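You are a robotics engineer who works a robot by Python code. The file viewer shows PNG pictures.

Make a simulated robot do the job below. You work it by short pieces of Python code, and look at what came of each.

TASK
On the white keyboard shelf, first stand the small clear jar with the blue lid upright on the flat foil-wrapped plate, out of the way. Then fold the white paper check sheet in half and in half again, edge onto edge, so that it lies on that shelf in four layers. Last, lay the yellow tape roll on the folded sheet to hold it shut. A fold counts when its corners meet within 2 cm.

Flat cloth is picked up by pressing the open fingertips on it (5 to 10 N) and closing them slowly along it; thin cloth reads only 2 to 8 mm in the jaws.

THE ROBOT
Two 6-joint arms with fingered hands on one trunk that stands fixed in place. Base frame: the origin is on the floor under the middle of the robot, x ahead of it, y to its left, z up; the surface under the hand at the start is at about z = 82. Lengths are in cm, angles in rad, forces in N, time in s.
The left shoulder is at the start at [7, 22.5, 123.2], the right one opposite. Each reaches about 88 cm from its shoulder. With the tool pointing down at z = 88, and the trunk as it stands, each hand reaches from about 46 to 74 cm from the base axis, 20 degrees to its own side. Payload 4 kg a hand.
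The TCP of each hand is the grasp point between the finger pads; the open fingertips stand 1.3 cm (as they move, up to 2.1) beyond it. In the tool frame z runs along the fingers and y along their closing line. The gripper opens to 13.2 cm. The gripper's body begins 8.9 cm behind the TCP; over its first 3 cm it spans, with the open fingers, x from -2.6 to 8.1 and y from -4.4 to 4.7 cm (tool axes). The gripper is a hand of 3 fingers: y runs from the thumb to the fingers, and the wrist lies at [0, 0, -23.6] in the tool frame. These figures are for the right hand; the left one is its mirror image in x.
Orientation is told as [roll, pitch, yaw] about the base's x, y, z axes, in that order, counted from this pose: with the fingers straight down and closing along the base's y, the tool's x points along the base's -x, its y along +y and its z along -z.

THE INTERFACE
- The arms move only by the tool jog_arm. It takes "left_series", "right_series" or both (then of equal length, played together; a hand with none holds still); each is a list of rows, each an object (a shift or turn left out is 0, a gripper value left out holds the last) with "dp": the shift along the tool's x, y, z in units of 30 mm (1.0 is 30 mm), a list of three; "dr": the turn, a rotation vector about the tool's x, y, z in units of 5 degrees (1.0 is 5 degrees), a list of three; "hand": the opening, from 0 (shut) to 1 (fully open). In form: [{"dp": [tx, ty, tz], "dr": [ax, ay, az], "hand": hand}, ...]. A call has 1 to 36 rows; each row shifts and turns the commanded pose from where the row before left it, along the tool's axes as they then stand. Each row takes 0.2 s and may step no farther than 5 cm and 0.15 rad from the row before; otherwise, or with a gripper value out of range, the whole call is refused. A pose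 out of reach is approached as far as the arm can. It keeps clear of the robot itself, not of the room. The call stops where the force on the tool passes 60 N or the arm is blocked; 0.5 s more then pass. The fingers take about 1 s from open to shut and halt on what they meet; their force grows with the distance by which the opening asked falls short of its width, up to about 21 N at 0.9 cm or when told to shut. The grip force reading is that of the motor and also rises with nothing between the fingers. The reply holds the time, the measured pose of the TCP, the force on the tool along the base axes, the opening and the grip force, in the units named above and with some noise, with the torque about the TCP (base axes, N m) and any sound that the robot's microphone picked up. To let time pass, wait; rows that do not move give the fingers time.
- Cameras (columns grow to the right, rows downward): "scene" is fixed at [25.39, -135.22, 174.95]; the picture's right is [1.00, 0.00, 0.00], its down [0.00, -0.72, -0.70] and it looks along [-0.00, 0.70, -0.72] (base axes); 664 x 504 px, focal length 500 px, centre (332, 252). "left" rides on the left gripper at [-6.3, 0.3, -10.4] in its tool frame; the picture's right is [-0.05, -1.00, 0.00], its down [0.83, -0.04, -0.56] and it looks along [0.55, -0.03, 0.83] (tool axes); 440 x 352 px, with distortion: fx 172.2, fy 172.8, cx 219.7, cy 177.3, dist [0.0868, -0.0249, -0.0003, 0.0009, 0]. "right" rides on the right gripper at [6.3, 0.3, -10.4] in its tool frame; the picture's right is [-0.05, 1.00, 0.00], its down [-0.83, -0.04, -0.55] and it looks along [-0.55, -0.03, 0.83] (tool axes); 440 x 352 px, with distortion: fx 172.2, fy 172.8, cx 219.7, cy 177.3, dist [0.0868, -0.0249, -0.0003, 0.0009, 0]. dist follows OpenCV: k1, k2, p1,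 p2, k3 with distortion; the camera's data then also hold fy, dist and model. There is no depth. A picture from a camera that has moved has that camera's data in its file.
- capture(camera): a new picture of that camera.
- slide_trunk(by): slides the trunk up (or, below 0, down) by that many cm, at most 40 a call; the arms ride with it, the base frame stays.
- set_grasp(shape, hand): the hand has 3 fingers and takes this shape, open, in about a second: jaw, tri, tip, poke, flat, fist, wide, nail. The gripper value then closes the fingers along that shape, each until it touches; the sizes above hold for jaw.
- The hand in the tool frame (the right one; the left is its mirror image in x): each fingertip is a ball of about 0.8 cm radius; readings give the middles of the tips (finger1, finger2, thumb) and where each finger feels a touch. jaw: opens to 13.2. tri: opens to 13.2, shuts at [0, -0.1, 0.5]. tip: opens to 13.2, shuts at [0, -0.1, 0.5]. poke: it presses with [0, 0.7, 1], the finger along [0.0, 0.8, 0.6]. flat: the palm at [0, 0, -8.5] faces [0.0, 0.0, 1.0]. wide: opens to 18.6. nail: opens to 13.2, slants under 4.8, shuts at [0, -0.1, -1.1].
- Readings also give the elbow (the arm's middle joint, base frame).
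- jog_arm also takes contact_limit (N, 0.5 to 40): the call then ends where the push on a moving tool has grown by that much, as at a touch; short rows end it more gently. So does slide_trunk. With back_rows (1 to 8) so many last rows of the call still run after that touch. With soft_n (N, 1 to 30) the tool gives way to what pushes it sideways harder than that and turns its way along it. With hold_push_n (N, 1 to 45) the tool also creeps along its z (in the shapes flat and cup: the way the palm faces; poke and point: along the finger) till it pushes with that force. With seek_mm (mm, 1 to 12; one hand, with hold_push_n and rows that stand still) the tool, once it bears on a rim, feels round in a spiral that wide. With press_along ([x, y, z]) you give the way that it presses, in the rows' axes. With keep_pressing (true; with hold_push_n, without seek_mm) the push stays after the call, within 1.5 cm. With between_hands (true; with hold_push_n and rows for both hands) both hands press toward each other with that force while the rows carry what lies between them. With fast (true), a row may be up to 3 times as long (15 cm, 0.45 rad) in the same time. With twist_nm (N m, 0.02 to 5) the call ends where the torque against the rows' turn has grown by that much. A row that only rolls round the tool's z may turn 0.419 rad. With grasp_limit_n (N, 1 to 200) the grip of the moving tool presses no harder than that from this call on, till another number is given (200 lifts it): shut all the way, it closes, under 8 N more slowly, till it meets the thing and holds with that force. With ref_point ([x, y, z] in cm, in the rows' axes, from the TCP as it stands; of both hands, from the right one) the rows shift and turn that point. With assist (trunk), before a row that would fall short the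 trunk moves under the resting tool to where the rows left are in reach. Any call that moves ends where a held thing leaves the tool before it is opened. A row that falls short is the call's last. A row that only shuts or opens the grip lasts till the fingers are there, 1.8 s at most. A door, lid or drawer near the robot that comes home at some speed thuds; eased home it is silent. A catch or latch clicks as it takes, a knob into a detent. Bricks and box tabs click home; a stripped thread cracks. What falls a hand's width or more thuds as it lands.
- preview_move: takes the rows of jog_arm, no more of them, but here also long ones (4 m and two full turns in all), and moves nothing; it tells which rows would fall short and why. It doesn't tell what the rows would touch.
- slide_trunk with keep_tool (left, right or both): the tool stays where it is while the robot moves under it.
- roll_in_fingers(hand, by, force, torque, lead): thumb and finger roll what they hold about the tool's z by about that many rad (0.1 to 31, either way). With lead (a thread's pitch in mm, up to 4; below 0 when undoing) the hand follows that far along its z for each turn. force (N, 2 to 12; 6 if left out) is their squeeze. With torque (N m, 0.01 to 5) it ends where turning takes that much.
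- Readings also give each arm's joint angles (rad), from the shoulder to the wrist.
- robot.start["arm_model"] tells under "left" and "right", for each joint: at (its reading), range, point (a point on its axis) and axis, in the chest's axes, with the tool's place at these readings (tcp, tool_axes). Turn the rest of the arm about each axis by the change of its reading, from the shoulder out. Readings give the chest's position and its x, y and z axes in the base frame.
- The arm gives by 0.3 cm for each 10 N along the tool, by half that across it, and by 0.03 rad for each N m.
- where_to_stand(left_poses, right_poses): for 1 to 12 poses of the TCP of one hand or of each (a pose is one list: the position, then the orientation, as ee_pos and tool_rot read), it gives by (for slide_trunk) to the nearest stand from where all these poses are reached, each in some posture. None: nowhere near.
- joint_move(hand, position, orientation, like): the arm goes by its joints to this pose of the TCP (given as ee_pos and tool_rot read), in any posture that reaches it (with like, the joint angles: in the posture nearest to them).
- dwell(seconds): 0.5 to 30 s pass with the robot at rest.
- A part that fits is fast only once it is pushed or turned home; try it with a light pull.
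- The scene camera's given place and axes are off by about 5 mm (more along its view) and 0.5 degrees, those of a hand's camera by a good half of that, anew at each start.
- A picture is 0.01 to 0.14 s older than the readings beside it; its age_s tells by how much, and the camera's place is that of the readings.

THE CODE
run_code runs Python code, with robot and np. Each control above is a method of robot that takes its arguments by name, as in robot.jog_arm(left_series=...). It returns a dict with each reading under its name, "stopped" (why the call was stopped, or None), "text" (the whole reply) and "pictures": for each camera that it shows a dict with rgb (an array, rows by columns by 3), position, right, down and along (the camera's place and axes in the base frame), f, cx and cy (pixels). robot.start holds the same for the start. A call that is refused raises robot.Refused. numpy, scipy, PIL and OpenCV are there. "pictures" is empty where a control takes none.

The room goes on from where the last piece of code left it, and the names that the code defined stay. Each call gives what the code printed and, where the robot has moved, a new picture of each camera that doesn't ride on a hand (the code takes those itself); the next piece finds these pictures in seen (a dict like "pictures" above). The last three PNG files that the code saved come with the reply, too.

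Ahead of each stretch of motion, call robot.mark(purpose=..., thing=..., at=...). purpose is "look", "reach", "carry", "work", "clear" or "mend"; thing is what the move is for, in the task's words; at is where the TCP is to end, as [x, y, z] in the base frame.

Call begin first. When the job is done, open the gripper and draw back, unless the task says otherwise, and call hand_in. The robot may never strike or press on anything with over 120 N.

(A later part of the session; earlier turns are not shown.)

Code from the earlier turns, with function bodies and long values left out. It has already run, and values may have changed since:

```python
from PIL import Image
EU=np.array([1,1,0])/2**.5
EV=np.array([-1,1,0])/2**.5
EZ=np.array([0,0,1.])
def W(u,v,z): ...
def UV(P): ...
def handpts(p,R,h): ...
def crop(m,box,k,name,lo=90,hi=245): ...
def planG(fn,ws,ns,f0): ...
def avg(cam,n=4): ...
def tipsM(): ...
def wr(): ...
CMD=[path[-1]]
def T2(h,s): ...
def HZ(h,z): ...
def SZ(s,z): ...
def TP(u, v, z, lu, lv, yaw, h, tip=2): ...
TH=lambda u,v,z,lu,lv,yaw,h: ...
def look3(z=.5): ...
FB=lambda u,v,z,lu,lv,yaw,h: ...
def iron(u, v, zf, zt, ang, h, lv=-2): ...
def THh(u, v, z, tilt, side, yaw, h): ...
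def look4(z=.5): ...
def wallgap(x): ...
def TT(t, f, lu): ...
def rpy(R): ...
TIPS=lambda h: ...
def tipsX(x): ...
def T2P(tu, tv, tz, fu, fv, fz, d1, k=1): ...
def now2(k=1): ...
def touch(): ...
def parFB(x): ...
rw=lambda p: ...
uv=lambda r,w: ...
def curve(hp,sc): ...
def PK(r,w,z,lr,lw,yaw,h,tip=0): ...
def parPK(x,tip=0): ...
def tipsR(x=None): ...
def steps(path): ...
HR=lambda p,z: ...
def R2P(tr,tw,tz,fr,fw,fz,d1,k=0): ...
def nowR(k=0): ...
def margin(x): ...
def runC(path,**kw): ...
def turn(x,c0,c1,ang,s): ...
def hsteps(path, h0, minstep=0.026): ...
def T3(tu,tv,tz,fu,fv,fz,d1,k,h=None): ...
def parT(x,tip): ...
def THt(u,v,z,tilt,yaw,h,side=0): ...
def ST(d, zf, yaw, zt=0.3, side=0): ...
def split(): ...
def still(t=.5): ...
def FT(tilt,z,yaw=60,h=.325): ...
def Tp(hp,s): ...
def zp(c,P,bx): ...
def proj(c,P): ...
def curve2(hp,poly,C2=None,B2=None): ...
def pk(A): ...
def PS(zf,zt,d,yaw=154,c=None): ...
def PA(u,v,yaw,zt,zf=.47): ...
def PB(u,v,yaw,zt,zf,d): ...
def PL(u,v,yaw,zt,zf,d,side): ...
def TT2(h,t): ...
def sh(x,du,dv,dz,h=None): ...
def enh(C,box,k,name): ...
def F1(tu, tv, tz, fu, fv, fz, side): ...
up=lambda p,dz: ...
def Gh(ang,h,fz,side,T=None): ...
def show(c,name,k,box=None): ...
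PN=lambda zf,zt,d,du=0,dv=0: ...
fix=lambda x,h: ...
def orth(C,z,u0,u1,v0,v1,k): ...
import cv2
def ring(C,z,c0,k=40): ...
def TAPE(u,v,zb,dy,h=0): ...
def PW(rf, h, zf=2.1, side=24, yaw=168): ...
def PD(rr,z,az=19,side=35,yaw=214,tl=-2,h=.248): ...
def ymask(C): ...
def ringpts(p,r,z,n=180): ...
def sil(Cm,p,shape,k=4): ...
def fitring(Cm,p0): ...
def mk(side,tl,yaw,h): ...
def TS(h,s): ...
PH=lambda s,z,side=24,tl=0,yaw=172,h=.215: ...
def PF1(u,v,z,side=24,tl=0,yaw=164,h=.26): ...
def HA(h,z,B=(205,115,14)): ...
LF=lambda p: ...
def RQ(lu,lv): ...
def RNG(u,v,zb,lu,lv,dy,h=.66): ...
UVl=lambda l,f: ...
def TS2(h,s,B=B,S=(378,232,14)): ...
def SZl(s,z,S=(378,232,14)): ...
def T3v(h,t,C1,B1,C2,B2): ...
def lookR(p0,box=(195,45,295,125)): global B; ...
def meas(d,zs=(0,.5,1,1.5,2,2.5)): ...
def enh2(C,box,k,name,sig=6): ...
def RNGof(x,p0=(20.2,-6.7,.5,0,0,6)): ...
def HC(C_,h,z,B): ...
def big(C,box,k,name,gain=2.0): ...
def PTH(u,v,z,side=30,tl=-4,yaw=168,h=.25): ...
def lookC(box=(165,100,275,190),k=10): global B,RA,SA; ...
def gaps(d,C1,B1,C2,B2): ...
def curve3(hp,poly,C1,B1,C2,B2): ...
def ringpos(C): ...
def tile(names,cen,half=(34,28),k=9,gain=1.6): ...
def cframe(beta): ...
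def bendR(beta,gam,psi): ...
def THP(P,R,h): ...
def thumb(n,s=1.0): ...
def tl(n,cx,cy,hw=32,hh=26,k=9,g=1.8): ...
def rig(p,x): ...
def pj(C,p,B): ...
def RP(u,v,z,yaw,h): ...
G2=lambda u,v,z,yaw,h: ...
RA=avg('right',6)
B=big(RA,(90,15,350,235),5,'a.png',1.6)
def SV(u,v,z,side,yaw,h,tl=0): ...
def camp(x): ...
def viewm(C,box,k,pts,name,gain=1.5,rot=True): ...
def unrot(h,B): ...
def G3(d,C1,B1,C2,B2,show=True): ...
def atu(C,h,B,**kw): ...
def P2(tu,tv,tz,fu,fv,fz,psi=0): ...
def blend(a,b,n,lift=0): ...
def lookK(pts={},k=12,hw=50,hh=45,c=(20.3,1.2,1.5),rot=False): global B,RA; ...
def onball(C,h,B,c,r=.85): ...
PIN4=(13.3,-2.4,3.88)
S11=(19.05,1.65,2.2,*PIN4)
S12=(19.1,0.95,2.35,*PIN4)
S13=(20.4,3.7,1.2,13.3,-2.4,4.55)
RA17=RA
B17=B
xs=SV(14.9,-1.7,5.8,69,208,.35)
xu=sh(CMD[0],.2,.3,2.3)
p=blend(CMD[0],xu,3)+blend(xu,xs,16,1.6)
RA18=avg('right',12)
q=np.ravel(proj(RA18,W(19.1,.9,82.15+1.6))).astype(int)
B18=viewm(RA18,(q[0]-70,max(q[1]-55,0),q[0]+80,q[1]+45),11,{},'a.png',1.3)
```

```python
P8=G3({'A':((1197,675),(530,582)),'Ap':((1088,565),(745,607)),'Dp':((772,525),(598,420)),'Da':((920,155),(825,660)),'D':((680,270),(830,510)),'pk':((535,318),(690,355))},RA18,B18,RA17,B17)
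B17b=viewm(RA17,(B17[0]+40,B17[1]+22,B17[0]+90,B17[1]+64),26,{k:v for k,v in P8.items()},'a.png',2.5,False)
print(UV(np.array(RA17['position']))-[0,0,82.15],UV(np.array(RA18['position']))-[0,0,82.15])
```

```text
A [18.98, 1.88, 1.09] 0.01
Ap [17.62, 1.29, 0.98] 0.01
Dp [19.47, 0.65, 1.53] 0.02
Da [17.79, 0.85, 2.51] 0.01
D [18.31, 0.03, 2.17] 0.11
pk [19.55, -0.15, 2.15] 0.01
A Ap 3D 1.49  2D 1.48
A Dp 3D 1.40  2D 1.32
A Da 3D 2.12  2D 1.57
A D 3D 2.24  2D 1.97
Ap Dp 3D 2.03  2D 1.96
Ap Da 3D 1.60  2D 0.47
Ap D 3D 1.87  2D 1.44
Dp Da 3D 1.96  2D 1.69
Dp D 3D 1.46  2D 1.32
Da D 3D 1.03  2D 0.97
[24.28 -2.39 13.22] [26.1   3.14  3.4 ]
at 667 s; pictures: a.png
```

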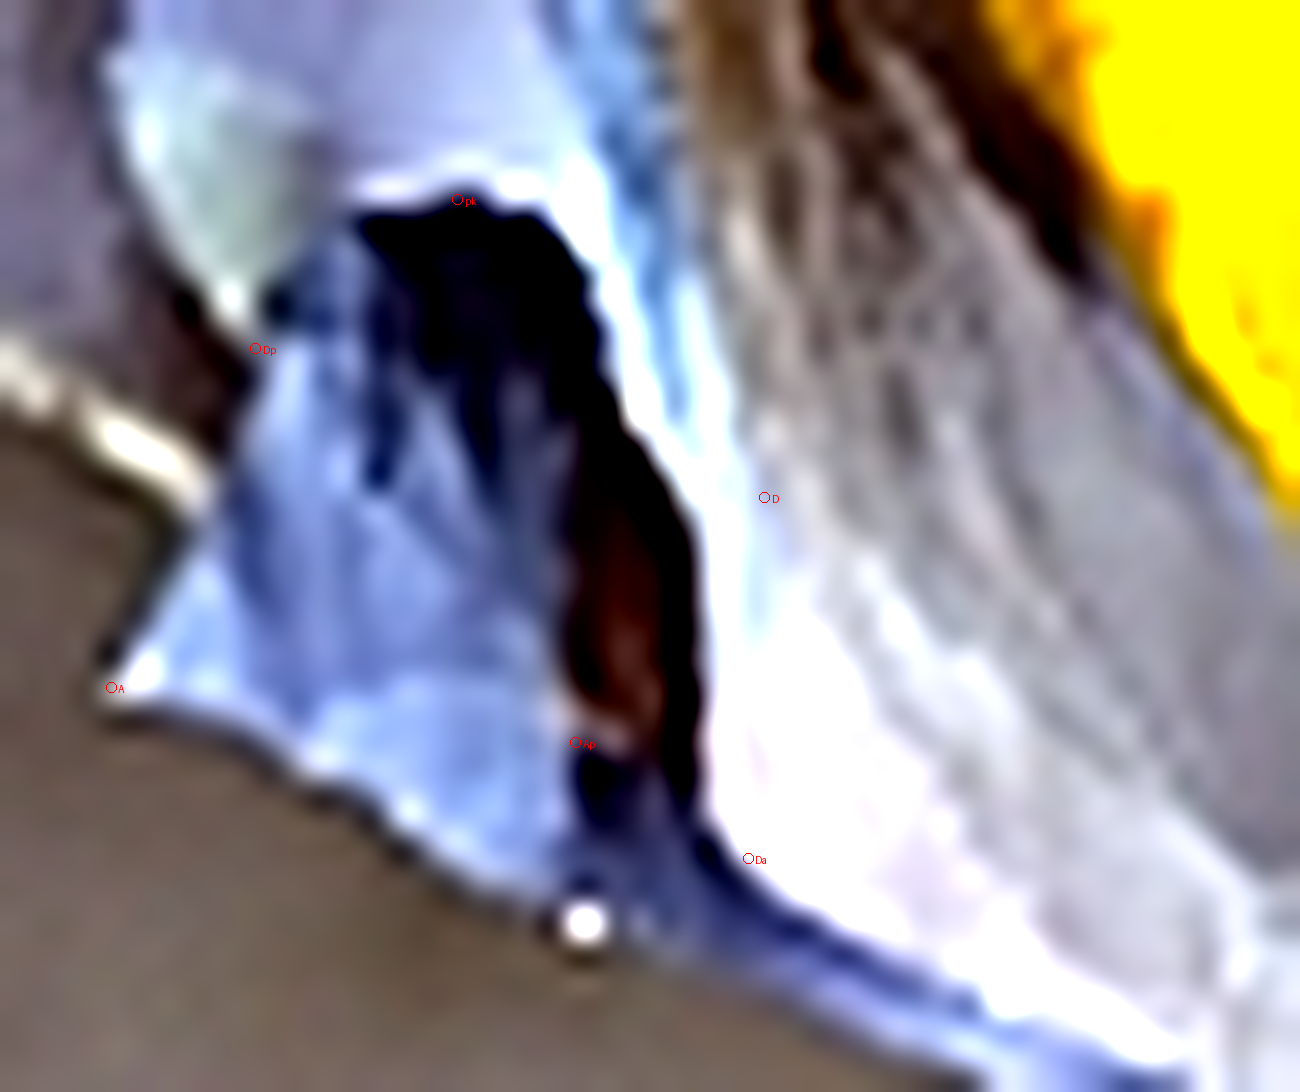

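```python
def P1(tu,tv,tz,fu,fv,fz,psi=20):
    T=W(tu,tv,82.15+tz);F=W(fu,fv,82.15+fz);e=F-T;L=np.linalg.norm(e);e=e/L;L=max(L,2.112)
    yy=np.sqrt(L*L-1.22**2-.01);h=max((yy-1.72)/13.2,0)
    l=np.cross(EZ,e);l/=np.linalg.norm(l);n=np.cross(e,l);s=np.radians(psi);m=-np.cos(s)*l+np.sin(s)*n
    a=np.array([1.22,yy,.1])/L;b=np.array([-1.,0,0]);b=b-a*(a@b);b/=np.linalg.norm(b)
    R=np.c_[e,m,np.cross(e,m)]@np.c_[a,b,np.cross(a,b)].T
    return (F-R@np.array([1.22,h*6.6+.8,.52]),R,h)
def ringgap(x,c=(16.3,-5.9)):
    P=handpts(*x);r=np.hypot(P[:,0]-c[0],P[:,1]-c[1]);dz=np.maximum(P[:,2]-85.7,0);dr=np.maximum(r-4.95,0)
    return round(float((np.hypot(dz,dr)-P[:,3]).min()),2)
def info(x):
    R=x[1];print(margin(x),round(x[2],3),tipsX(x).round(2).tolist(),'cam',camp(x),'wrist',np.round([-R[:,2]@EU,-R[:,2]@EV,-R[2,2]],2),'ring',ringgap(x))
for psi in (15,35):
  for T in ((19.6,3.6,-.7),(19.0,2.6,-.6),(19.3,2.6,.5),(19.15,2.1,1.2),(21.7,.4,1.0),(20.0,.1,.95)):
    info(P1(*T,17.95,.45,1.5,psi))
print(fitring(RA18,np.array([16.3,-5.9,1.,0,0])),fitring(RA17,np.array([16.3,-5.9,1.,0,0])))
Image.fromarray(cv2.resize(RA18['m'].astype(np.uint8),None,fx=3,fy=3,interpolation=cv2.INTER_LANCZOS4)).rotate(180).crop((0,500,1100,1056)).save('b.png')
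```

```text
(0.51, 1.69) 0.173 [[17.95, 0.45, 1.5], [16.38, 2.31, 1.64], [19.6, 3.6, -0.7]] cam [27.4  1.2  9.1] wrist [0.48 0.34 0.81] ring 0.52
(0.4, 1.62) 0.092 [[17.95, 0.45, 1.5], [16.47, 2.38, 1.32], [19.0, 2.6, -0.6]] cam [27.5  2.   8.8] wrist [0.53 0.47 0.7 ] ring 0.82
(0.58, 1.91) 0.054 [[17.95, 0.45, 1.5], [16.81, 2.61, 1.63], [19.3, 2.6, 0.5]] cam [25.8 -1.7 10.4] wrist [0.44 0.18 0.88] ring 0.36
(0.66, 2.18) 0.0 [[17.95, 0.45, 1.5], [17.26, 2.77, 1.8], [19.18, 2.14, 1.19]] cam [23.6 -4.5 11. ] wrist [ 0.34 -0.02  0.94] ring 0.16
(0.24, 2.62) 0.141 [[17.95, 0.45, 1.5], [18.84, 2.67, 1.99], [21.7, 0.4, 1.0]] cam [19.1 -7.6 10.5] wrist [ 0.15 -0.27  0.95] ring 0.56
(0.15, 2.71) 0.004 [[17.95, 0.45, 1.5], [19.73, 2.12, 1.65], [20.0, 0.1, 0.95]] cam [17.2 -7.  10.9] wrist [ 0.24 -0.33  0.91] ring 0.83
(0.46, 2.28) 0.173 [[17.95, 0.45, 1.5], [16.86, 2.5, 2.26], [19.6, 3.6, -0.7]] cam [29.  -1.5  6.3] wrist [0.72 0.13 0.68] ring 0.36
(0.39, 2.18) 0.092 [[17.95, 0.45, 1.5], [16.97, 2.66, 1.85], [19.0, 2.6, -0.6]] cam [28.9 -1.1  6.3] wrist [0.77 0.25 0.59] ring 0.79
(0.45, 2.42) 0.054 [[17.95, 0.45, 1.5], [17.22, 2.65, 2.26], [19.3, 2.6, 0.5]] cam [27.4 -4.1  7.5] wrist [ 0.67 -0.03  0.74] ring 0.17
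(0.28, 2.58) 0.0 [[17.95, 0.45, 1.5], [17.55, 2.67, 2.43], [19.18, 2.14, 1.19]] cam [25.5 -6.4  7.9] wrist [ 0.58 -0.22  0.78] ring -0.09
(-0.16, 3.02) 0.141 [[17.95, 0.45, 1.5], [18.93, 2.33, 2.71], [21.7, 0.4, 1.0]] cam [ 18.6 -10.2   7.3] wrist [ 0.13 -0.58  0.8 ] ring 0.01
(-0.2, 3.06) 0.004 [[17.95, 0.45, 1.5], [19.84, 1.8, 2.26], [20.0, 0.1, 0.95]] cam [15.9 -9.5  7.9] wrist [ 0.15 -0.63  0.76] ring 0.18
(array([16.3 , -5.91,  0.87,  1.88,  1.48]), 931) (array([16.27, -6.04,  0.94,  0.1 ,  2.85]), 509)
at 667 s; pictures: b.png
```

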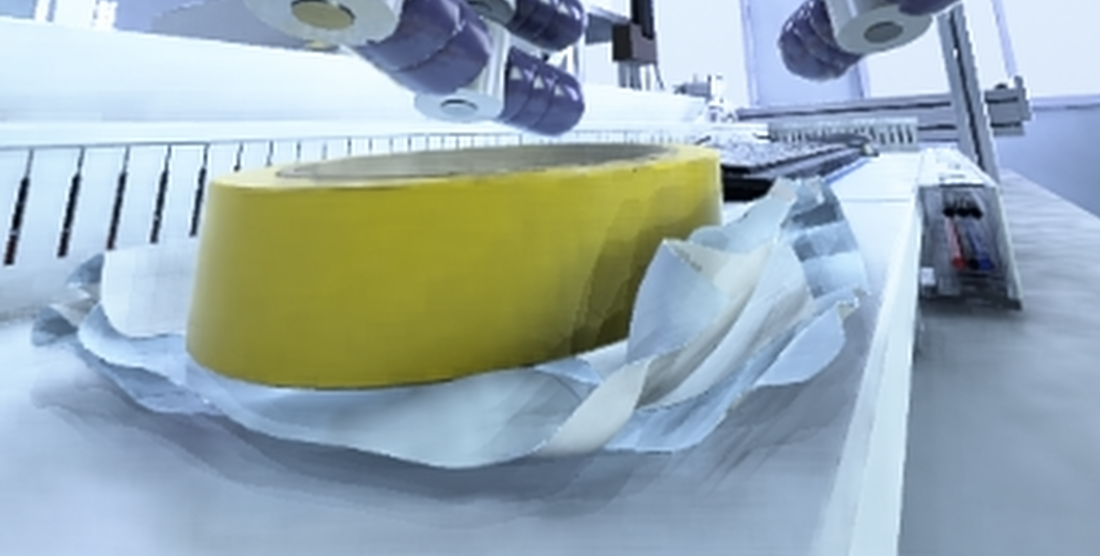

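```python
robot.mark(purpose="mend",thing="corners of the folded check sheet",at=[float(x) for x in P1(22.2,.5,1.1,18.0,.65,1.6,8)[0]])
U0=(22.2,.2,4.9,17.8,.15,5.0,5);U1=(22.2,.3,3.0,17.8,.2,3.45,5);U2=(22.2,.6,1.15,18.0,.75,1.6,8)
xa=P1(*U0);p=blend(CMD[0],xa,26,2.5)+planG(P1,[U1,U2],[3,6],U0)
print(steps(p),min(margin(x)[0] for x in p),[ringgap(x) for x in p],[camp(x)[2] for x in p])
info(p[-1]);print(min(wallgap(x) for x in p))
```

```text
0.116 0.35 [0.4, 0.69, 1.01, 1.37, 1.74, 2.11, 2.48, 2.82, 3.13, 3.28, 3.35, 3.4, 3.43, 3.44, 3.43, 3.39, 3.29, 3.03, 2.73, 2.4, 2.08, 1.79, 1.55, 1.36, 1.24, 1.17, 0.79, 0.58, 0.55, 0.59, 0.66, 0.75, 0.79, 0.9, 1.04] [np.float64(3.9), np.float64(4.3), np.float64(4.8), np.float64(5.3), np.float64(5.9), np.float64(6.6), np.float64(7.3), np.float64(8.1), np.float64(8.9), np.float64(9.8), np.float64(10.6), np.float64(11.4), np.float64(12.2), np.float64(12.9), np.float64(13.5), np.float64(14.0), np.float64(14.5), np.float64(14.9), np.float64(15.1), np.float64(15.3), np.float64(15.4), np.float64(15.5), np.float64(15.5), np.float64(15.5), np.float64(15.4), np.float64(15.3), np.float64(14.7), np.float64(14.2), np.float64(13.7), np.float64(13.3), np.float64(12.9), np.float64(12.5), np.float64(12.1), np.float64(11.8), np.float64(11.5)]
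(0.46, 2.4) 0.176 [[18.0, 0.75, 1.6], [18.82, 3.04, 1.85], [22.2, 0.6, 1.15]] cam [19.2 -6.2 11.5] wrist [ 0.12 -0.15  0.98] ring 1.04
9
at 667 s; pictures: none, as the robot has not moved
```

```python
r=runC(p[:26]);r=runC(p[26:]+[p[-1]]*2)
lookK(c=(19.3,.8,1.0),hw=55,hh=50,k=11)
Image.fromarray(cv2.resize(RA['m'].astype(np.uint8),None,fx=2.5,fy=2.5,interpolation=cv2.INTER_LANCZOS4)).save('b.png')
```

```text
t 672.9 stop None w 2.33 gf 0.1 q [2.403, 0.766, 0.0, 1.894, 2.178, 0.693, -0.206]
[[17.66, 0.02, 4.94], [18.43, 2.3, 5.26], [22.23, 0.07, 4.91]] ('F uvz', array([-0.2,  0.2,  0.3]), 'M uvz', array([ 0.04, -0.  ,  0.  ])) mean None touch None
t 675.6 stop None w 2.52 gf 0.0 q [2.222, 0.621, 0.0, 1.787, 2.398, 0.653, -0.272]
[[17.93, 0.66, 1.56], [18.78, 2.91, 1.77], [22.22, 0.48, 1.04]] ('F uvz', array([0.4, 0.1, 0.5]), 'M uvz', array([0.01, 0.01, 0.01])) mean [-0.12, -0.09, -0.25] touch None
at 676 s; pictures: scene, a.png, b.png
```

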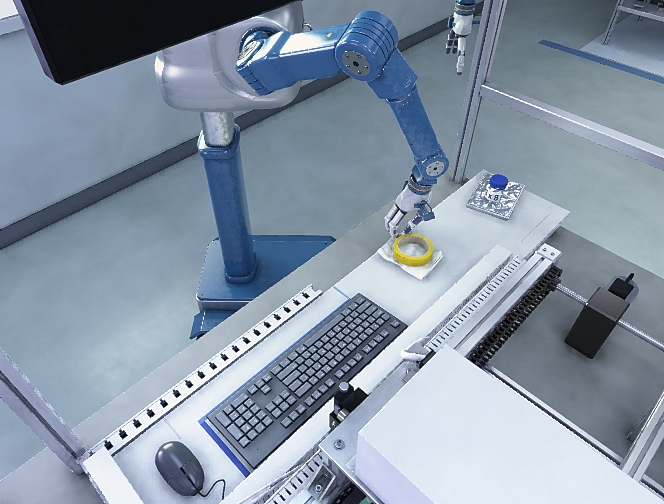

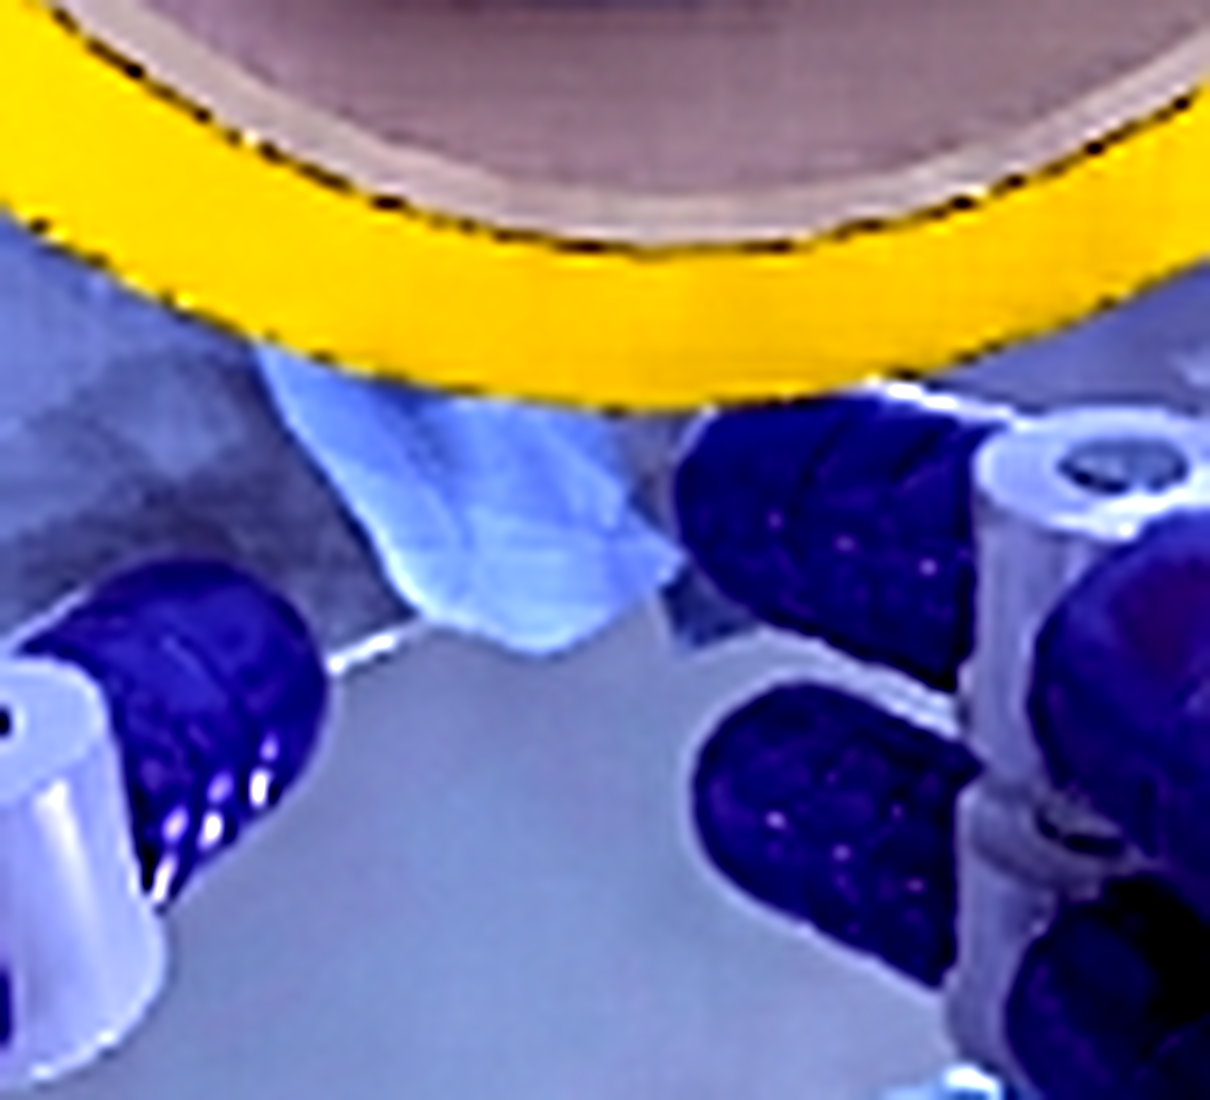

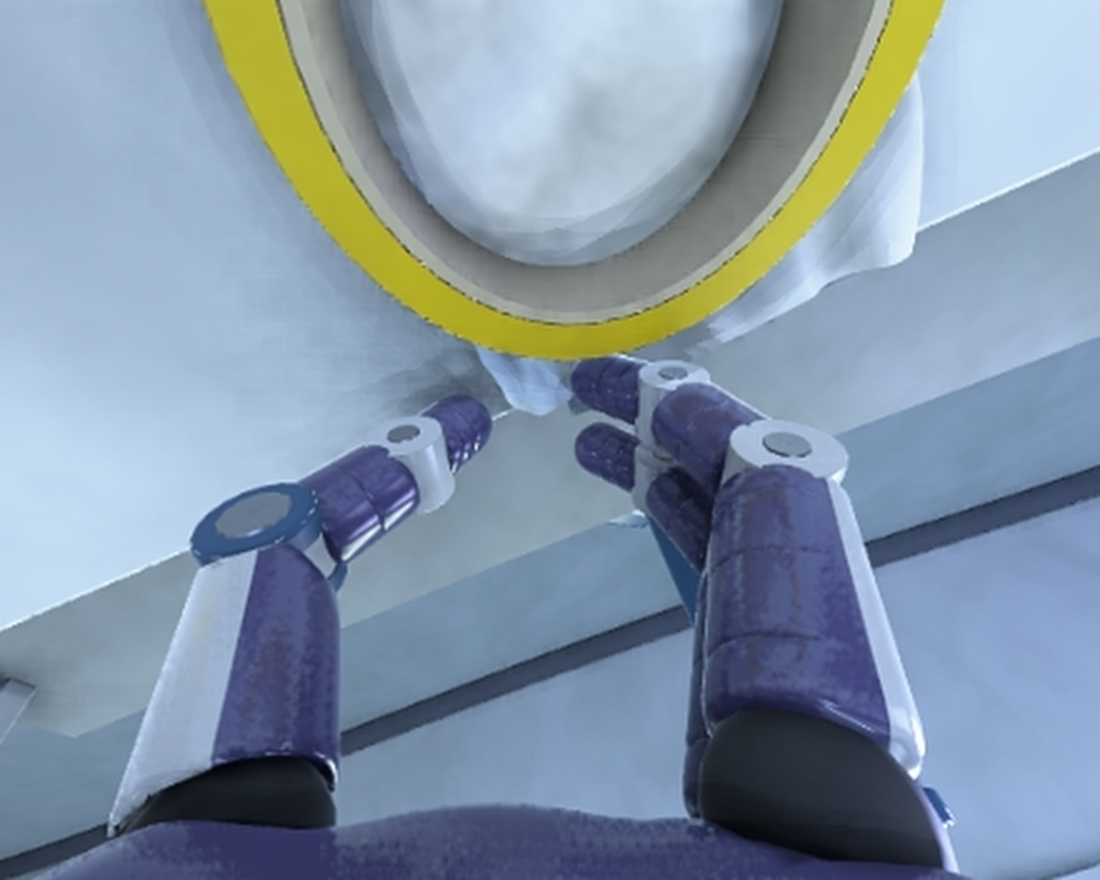

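```python
RA19=RA;B19=B
print(UV(np.array(RA['position']))-[0,0,82.15],[pj(RA,t,B[:3]).round() for t in tipsM()])
for n,h,zs in (('edge1',(300,430),(.1,.5)),('low',(420,615),(.1,.5)),('pk',(540,655),(.5,1.0,1.5)),('v',(680,560),(.6,1.0)),('A?',(690,650),(-.3,.2,.6)),('shelf',(380,645),(0,))): print(n,[(z,HC(RA,h,z,B[:3])) for z in zs])
SA=avg('scene',4);crop(SA['m'],(365,205,465,290),11,'b.png',60,255)
```

```text
[18.56 -6.35 11.58] [array([827., 506.]), array([813., 817.]), array([207., 700.])]
edge1 [(0.1, [20.93, -0.56]), (0.5, [20.85, -0.76])]
low [(0.1, [20.85, 1.15]), (0.5, [20.77, 0.89])]
pk [(0.5, [20.14, 1.61]), (1.0, [20.07, 1.25]), (1.5, [20.0, 0.89])]
v [(0.6, [18.94, 1.26]), (1.0, [18.93, 0.98])]
A? [(-0.3, [19.19, 2.71]), (0.2, [19.16, 2.33]), (0.6, [19.14, 2.02])]
shelf [(0, [21.24, 1.32])]
at 676 s; pictures: b.png
```

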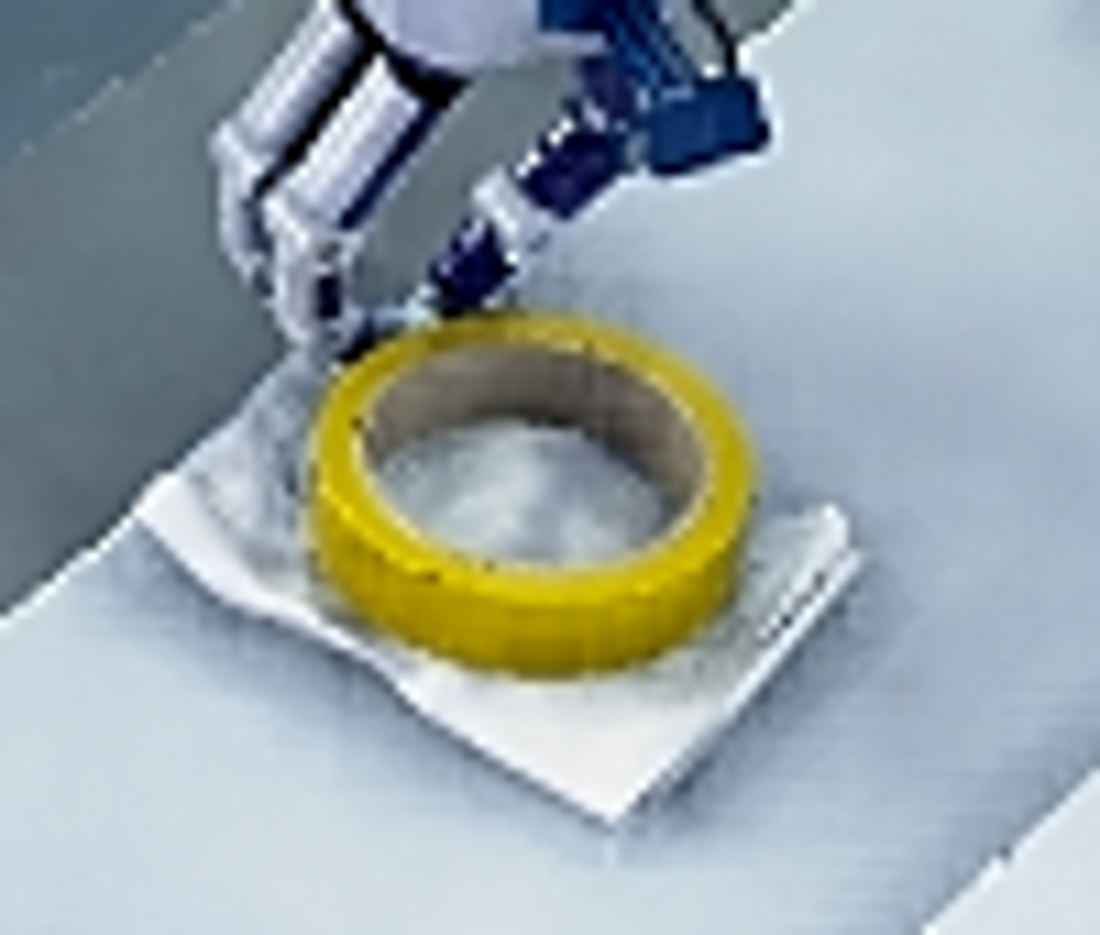

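```python
U3=(21.7,1.05,1.0,18.0,.75,1.42,8);U4=(20.05,1.1,1.0,18.0,.75,1.42,8)
p=planG(P1,[U3,U4],[3,9],U2);info(p[-1])
r=runC(p+[p[-1]]*3)
lookK(c=(19.3,.8,1.0),hw=45,hh=40,k=13)
```

```text
(0.48, 2.38) 0.001 [[18.0, 0.75, 1.42], [19.08, 2.94, 1.41], [20.05, 1.1, 1.0]] cam [19.1 -5.4 11.7] wrist [ 0.27 -0.13  0.96] ring 1.14
t 679.1 stop None w 0.91 gf 3.7 q [2.173, 0.513, 0.0, 1.766, 2.372, 0.712, -0.056]
[[17.72, 0.78, 1.56], [18.95, 2.84, 1.5], [20.14, 0.86, 1.02]] ('F uvz', array([-0.2, -0.5,  0.6]), 'M uvz', array([-0.01,  0.01,  0.02])) mean [-0.07, -0.02, 0.64] touch None
at 679 s; pictures: scene, a.png
```

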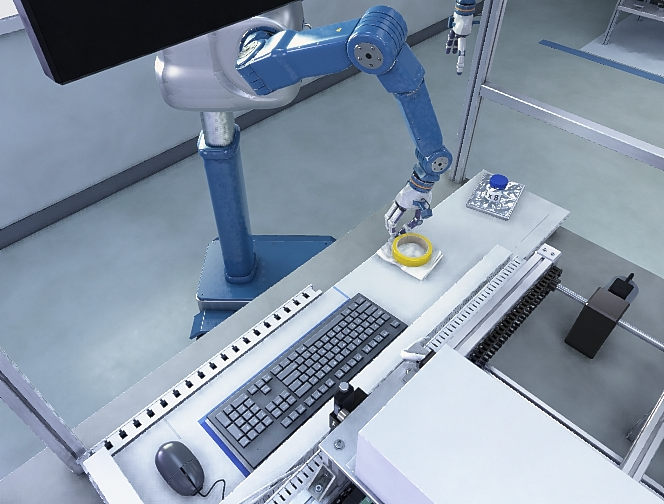

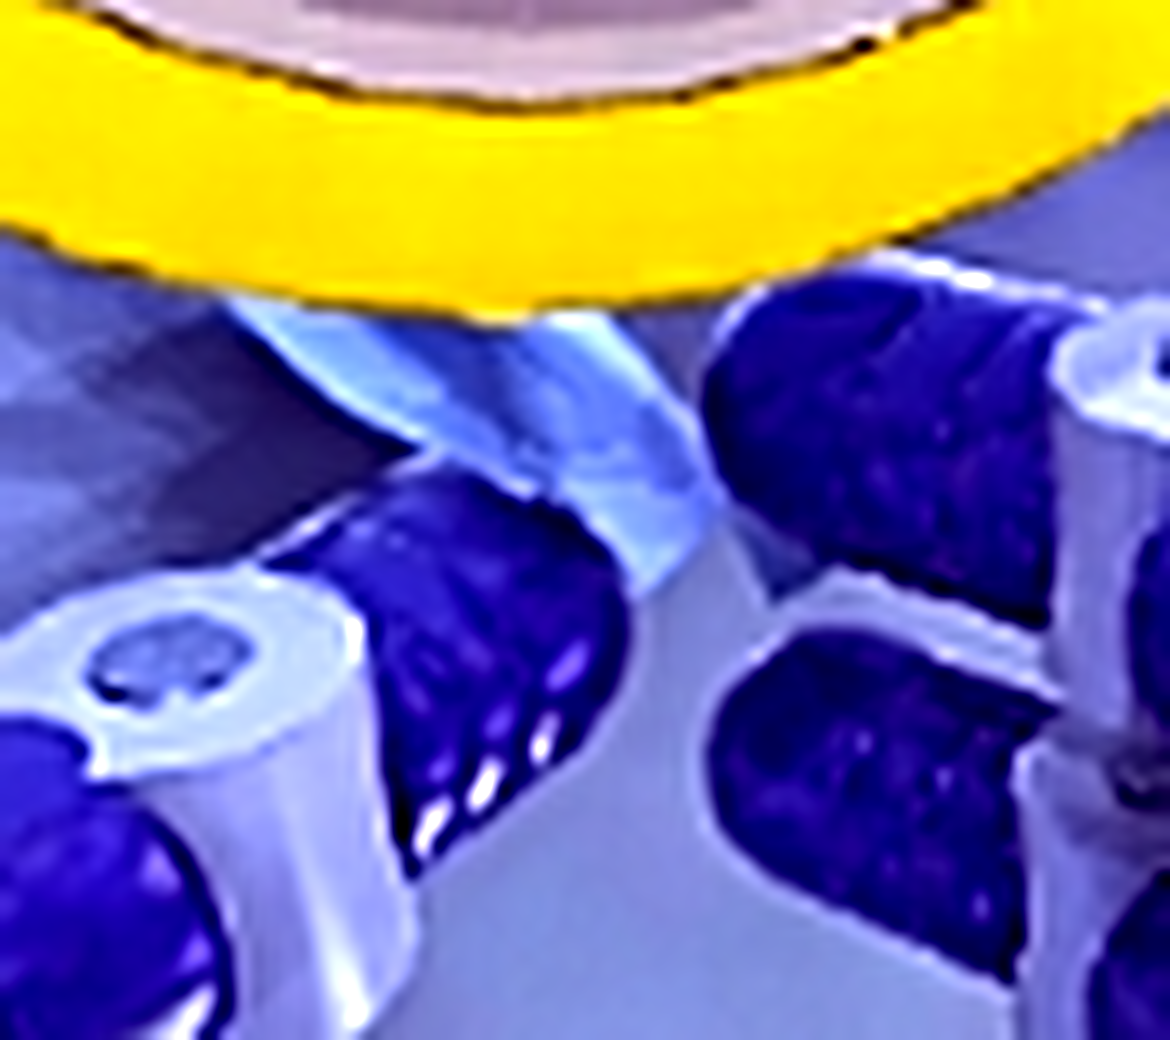

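```python
r=runC([fix(CMD[0],0)]*4,grasp_limit_n=12)
lookK(c=(19.3,.8,1.0),hw=45,hh=40,k=13)
```

```text
t 680.4 stop None w 0.25 gf 11.8 q [2.173, 0.513, 0.0, 1.766, 2.372, 0.712, -0.056]
[[18.09, 0.62, 1.46], [19.34, 2.57, 1.45], [19.59, 1.17, 1.42]] ('F uvz', array([1.3, 0.5, 1.2]), 'M uvz', array([-0.01,  0.02,  0.02])) mean [-0.14, 0.03, 0.3] touch None
at 681 s; pictures: scene, a.png
```

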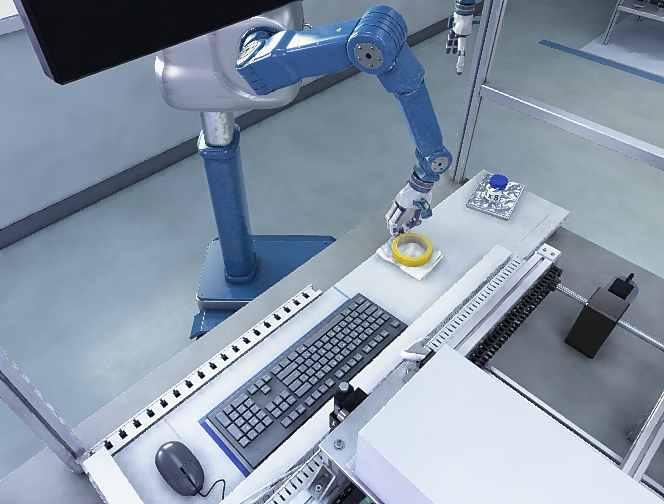

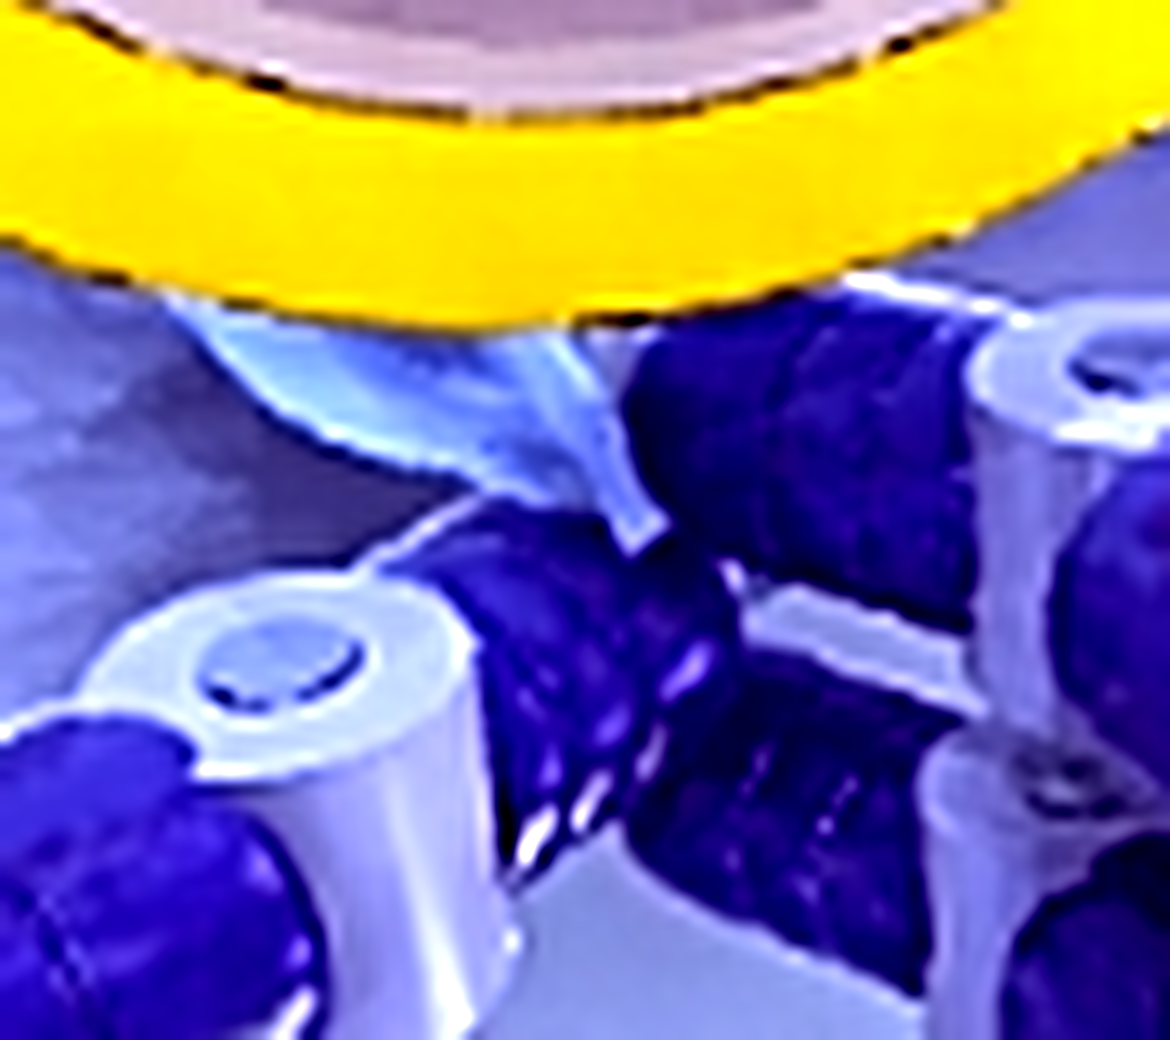

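```python
U5=(22.0,1.3,1.25,18.05,.75,1.7,8)
p=planG(P1,[(20.1,1.1,1.25,18.05,.75,1.68,8),U5],[1,6],U4)
r=runC(p+[p[-1]]*3)
lookK(c=(19.3,.8,1.0),hw=45,hh=40,k=13)
```

```text
t 683.3 stop None w 2.1 gf 0.0 q [2.227, 0.597, 0.0, 1.812, 2.344, 0.651, -0.356]
[[18.06, 0.48, 1.53], [18.47, 2.87, 1.77], [21.8, 1.01, 1.14]] ('F uvz', array([-0.4,  0.3, -0.1]), 'M uvz', array([-0.05, -0.02,  0.01])) mean [-0.09, -0.16, 0.17] touch None
at 683 s; pictures: scene, a.png
```

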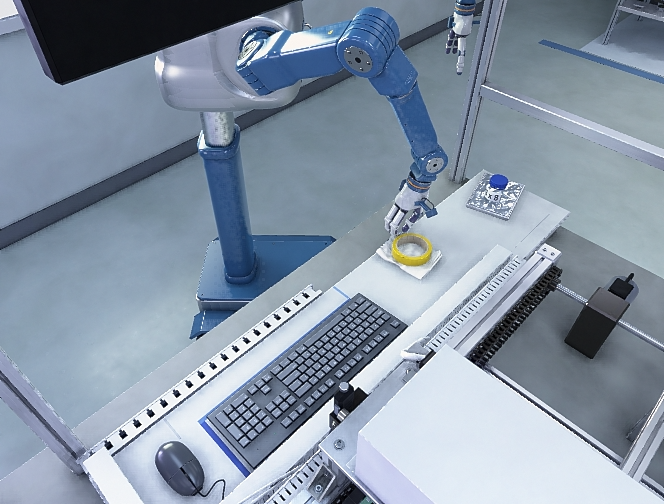

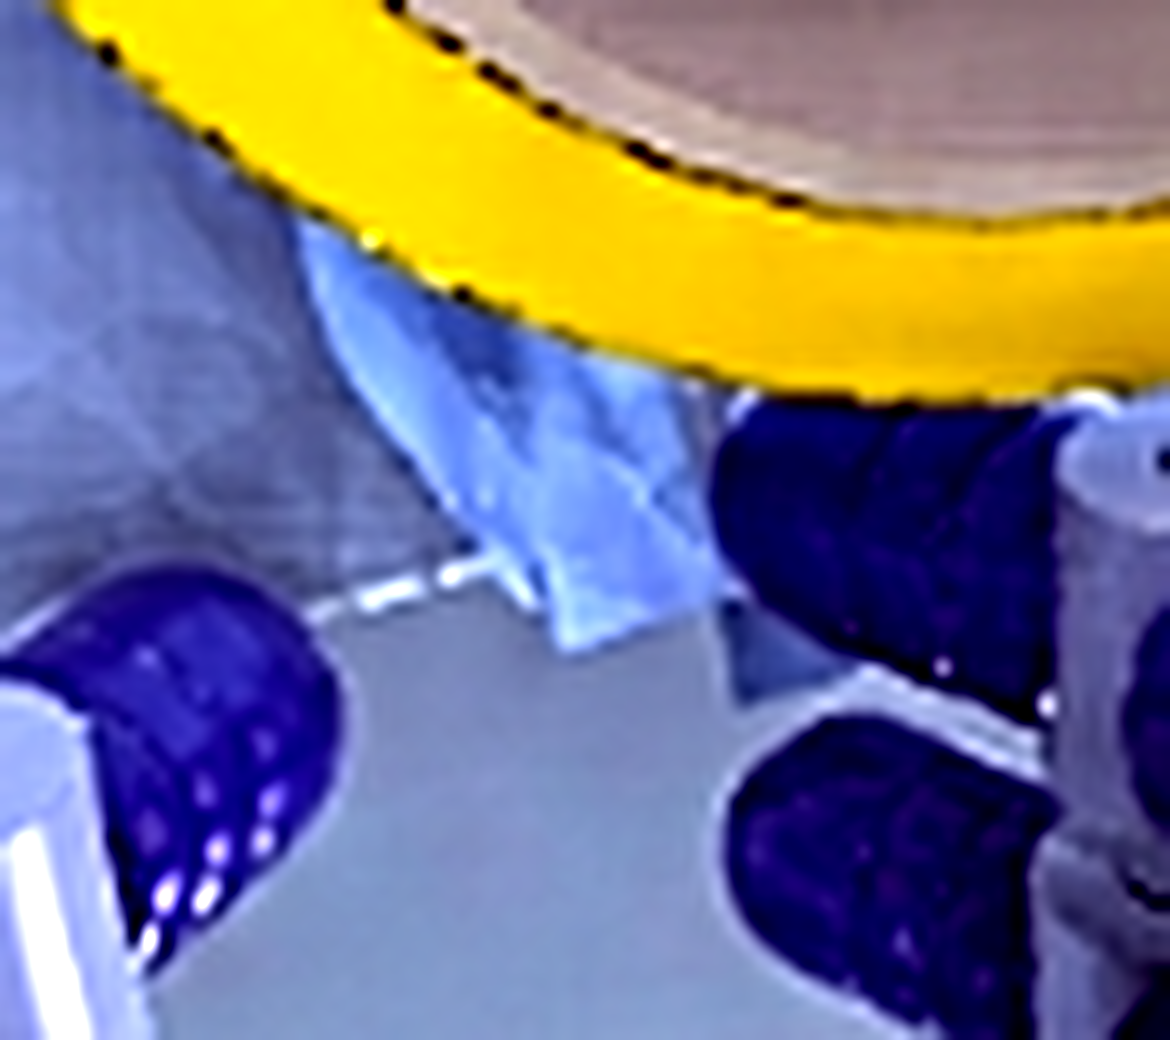

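```python
RA20=RA;B20=B
print([pj(RA,t,B[:3]).round() for t in tipsM()])
for n,h,zs in (('low',(530,605),(.1,.5)),('pk',(565,655),(1.0,1.5)),('A',(740,708),(-.1,.2,.5)),('Af',(860,672),(.2,.5)),('shelf',(390,597),(0,))): print(n,[(z,HC(RA,h,z,B[:3])) for z in zs])
U6=(19.75,3.55,-.6,18.3,1.2,1.62,5)
p=planG(P1,[(21.5,2.9,.8,18.15,.9,1.68,7),(20.5,3.75,-.2,18.25,1.1,1.64,6),U6],[4,4,3],U5);print(steps(p),min(ringgap(x) for x in p));info(p[-1])
```

```text
[array([823., 467.]), array([831., 839.]), array([195., 693.])]
low [(0.1, [19.84, 1.77]), (0.5, [19.83, 1.5])]
pk [(1.0, [19.71, 1.57]), (1.5, [19.7, 1.22])]
A [(-0.1, [18.69, 3.17]), (0.2, [18.71, 2.94]), (0.5, [18.73, 2.71])]
Af [(0.2, [17.89, 2.93]), (0.5, [17.93, 2.7])]
shelf [(0, [20.67, 1.49])]
0.117 0.77
(0.42, 1.38) 0.122 [[18.3, 1.2, 1.62], [16.77, 3.06, 1.25], [19.75, 3.55, -0.6]] cam [26.9  3.3  9.8] wrist [0.42 0.5  0.76] ring 1.64
at 683 s; pictures: none, as the robot has not moved
```

```python
U6=(19.4,4.2,-.6,17.85,1.45,1.65,5)
p=planG(P1,[(21.5,3.3,.8,17.98,1.0,1.8,7),(20.3,4.4,-.2,17.88,1.35,1.75,6),U6],[4,4,3],U5);print(steps(p),min(ringgap(x) for x in p));info(p[-1])
r=runC(p+[p[-1]]*2)
lookK(c=(18.7,2.2,.6),hw=45,hh=40,k=13)
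```

```text
0.141 0.78
(0.37, 1.28) 0.148 [[17.85, 1.45, 1.65], [16.2, 3.23, 1.37], [19.4, 4.2, -0.6]] cam [26.3  3.7 10. ] wrist [0.38 0.47 0.8 ] ring 1.69
t 687.0 stop None w 2.04 gf 0.1 q [2.065, 0.096, 0.0, 2.138, 1.272, 0.721, 0.325]
[[17.71, 1.13, 1.39], [16.05, 2.88, 1.13], [19.26, 3.8, -0.82]] ('F uvz', array([-0.2,  0.8,  0. ]), 'M uvz', array([-0.01, -0.03,  0.01])) mean [-0.07, -0.13, 0.37] touch None
at 687 s; pictures: scene, a.png
```

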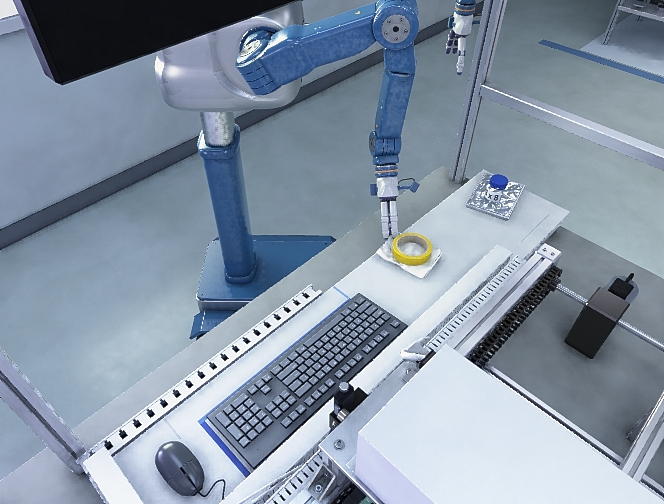

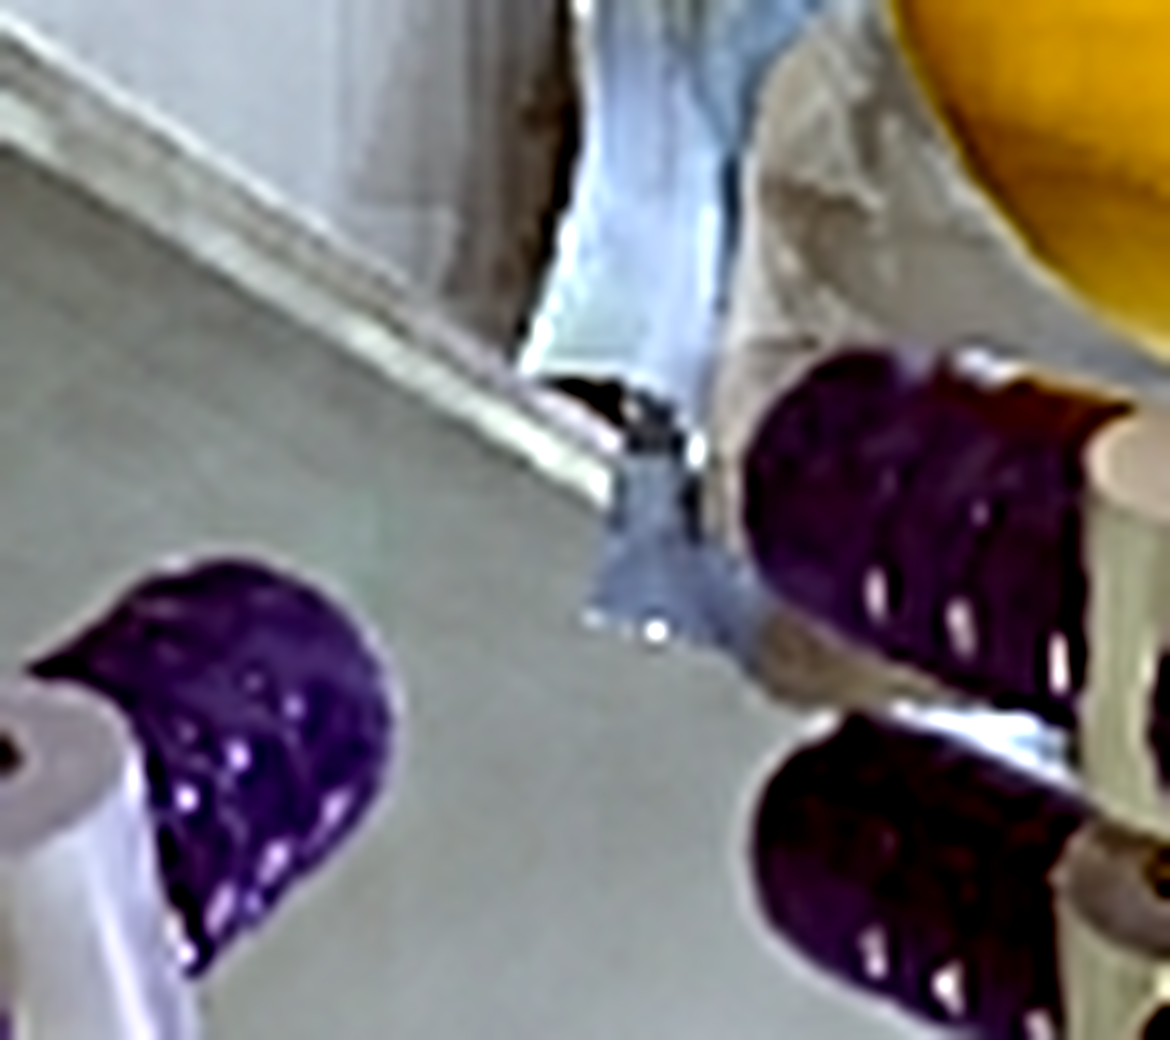

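```python
RA21=RA;B21=B
print(UV(np.array(RA['position']))-[0,0,82.15],[pj(RA,t,B[:3]).round() for t in tipsM()])
for n,h,zs in (('A',(585,620),(-.3,0,.3,.6)),('Hf',(720,645),(0,.3)),('Hr',(620,460),(0,.3)),('low',(522,372),(.1,.5)),('pk',(695,450),(.8,1.2,1.6)),('Da',(790,690),(.4,.7)),('shelf',(260,190),(0,)),('shelf2',(260,240),(0,))): print(n,[(z,HC(RA,h,z,B[:3])) for z in zs])
```

```text
[26.16  3.1  10.51] [array([890., 466.]), array([896., 832.]), array([269., 689.])]
A [(-0.3, [17.82, 2.59]), (0, [18.05, 2.61]), (0.3, [18.28, 2.62]), (0.6, [18.51, 2.64])]
Hf [(0, [17.02, 2.34]), (0.3, [17.28, 2.36])]
Hr [(0, [18.34, 1.7]), (0.3, [18.56, 1.74])]
low [(0.1, [19.28, 1.59]), (0.5, [19.54, 1.65])]
pk [(0.8, [18.51, 1.55]), (1.2, [18.83, 1.61]), (1.6, [19.14, 1.67])]
Da [(0.4, [16.69, 2.4]), (0.7, [16.97, 2.42])]
shelf [(0, [21.05, 1.53])]
shelf2 [(0, [20.94, 1.73])]
at 687 s; pictures: none, as the robot has not moved
```

```python
PF=(17.85,1.42,1.62,5)
U7=(18.55,3.2,.85,*PF)
p=planG(P1,[(18.8,3.55,-.35,*PF),(18.72,3.45,.35,*PF),U7],[4,4,4],U6);print(steps(p),min(ringgap(x) for x in p));info(p[-1])
r=runC(p+[p[-1]]*2)
lookK(c=(18.2,2.2,.6),hw=40,hh=36,k=14)
```

```text
0.056 1.46
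(0.34, 1.22) 0.0 [[17.85, 1.42, 1.62], [16.51, 3.42, 1.25], [18.57, 3.24, 0.83]] cam [23.9  1.2 12. ] wrist [0.26 0.34 0.9 ] ring 1.46
t 690.2 stop None w 0.01 gf 11.6 q [2.199, 0.387, 0.0, 2.175, 1.206, 0.663, 0.253]
[[17.96, 1.47, 1.45], [16.91, 3.53, 0.92], [18.2, 2.82, 1.01]] ('F uvz', array([-0.4, -0.1,  0.5]), 'M uvz', array([ 0.04, -0.01,  0.02])) mean [-0.13, 0.14, 0.38] touch None
at 690 s; pictures: scene, a.png
```

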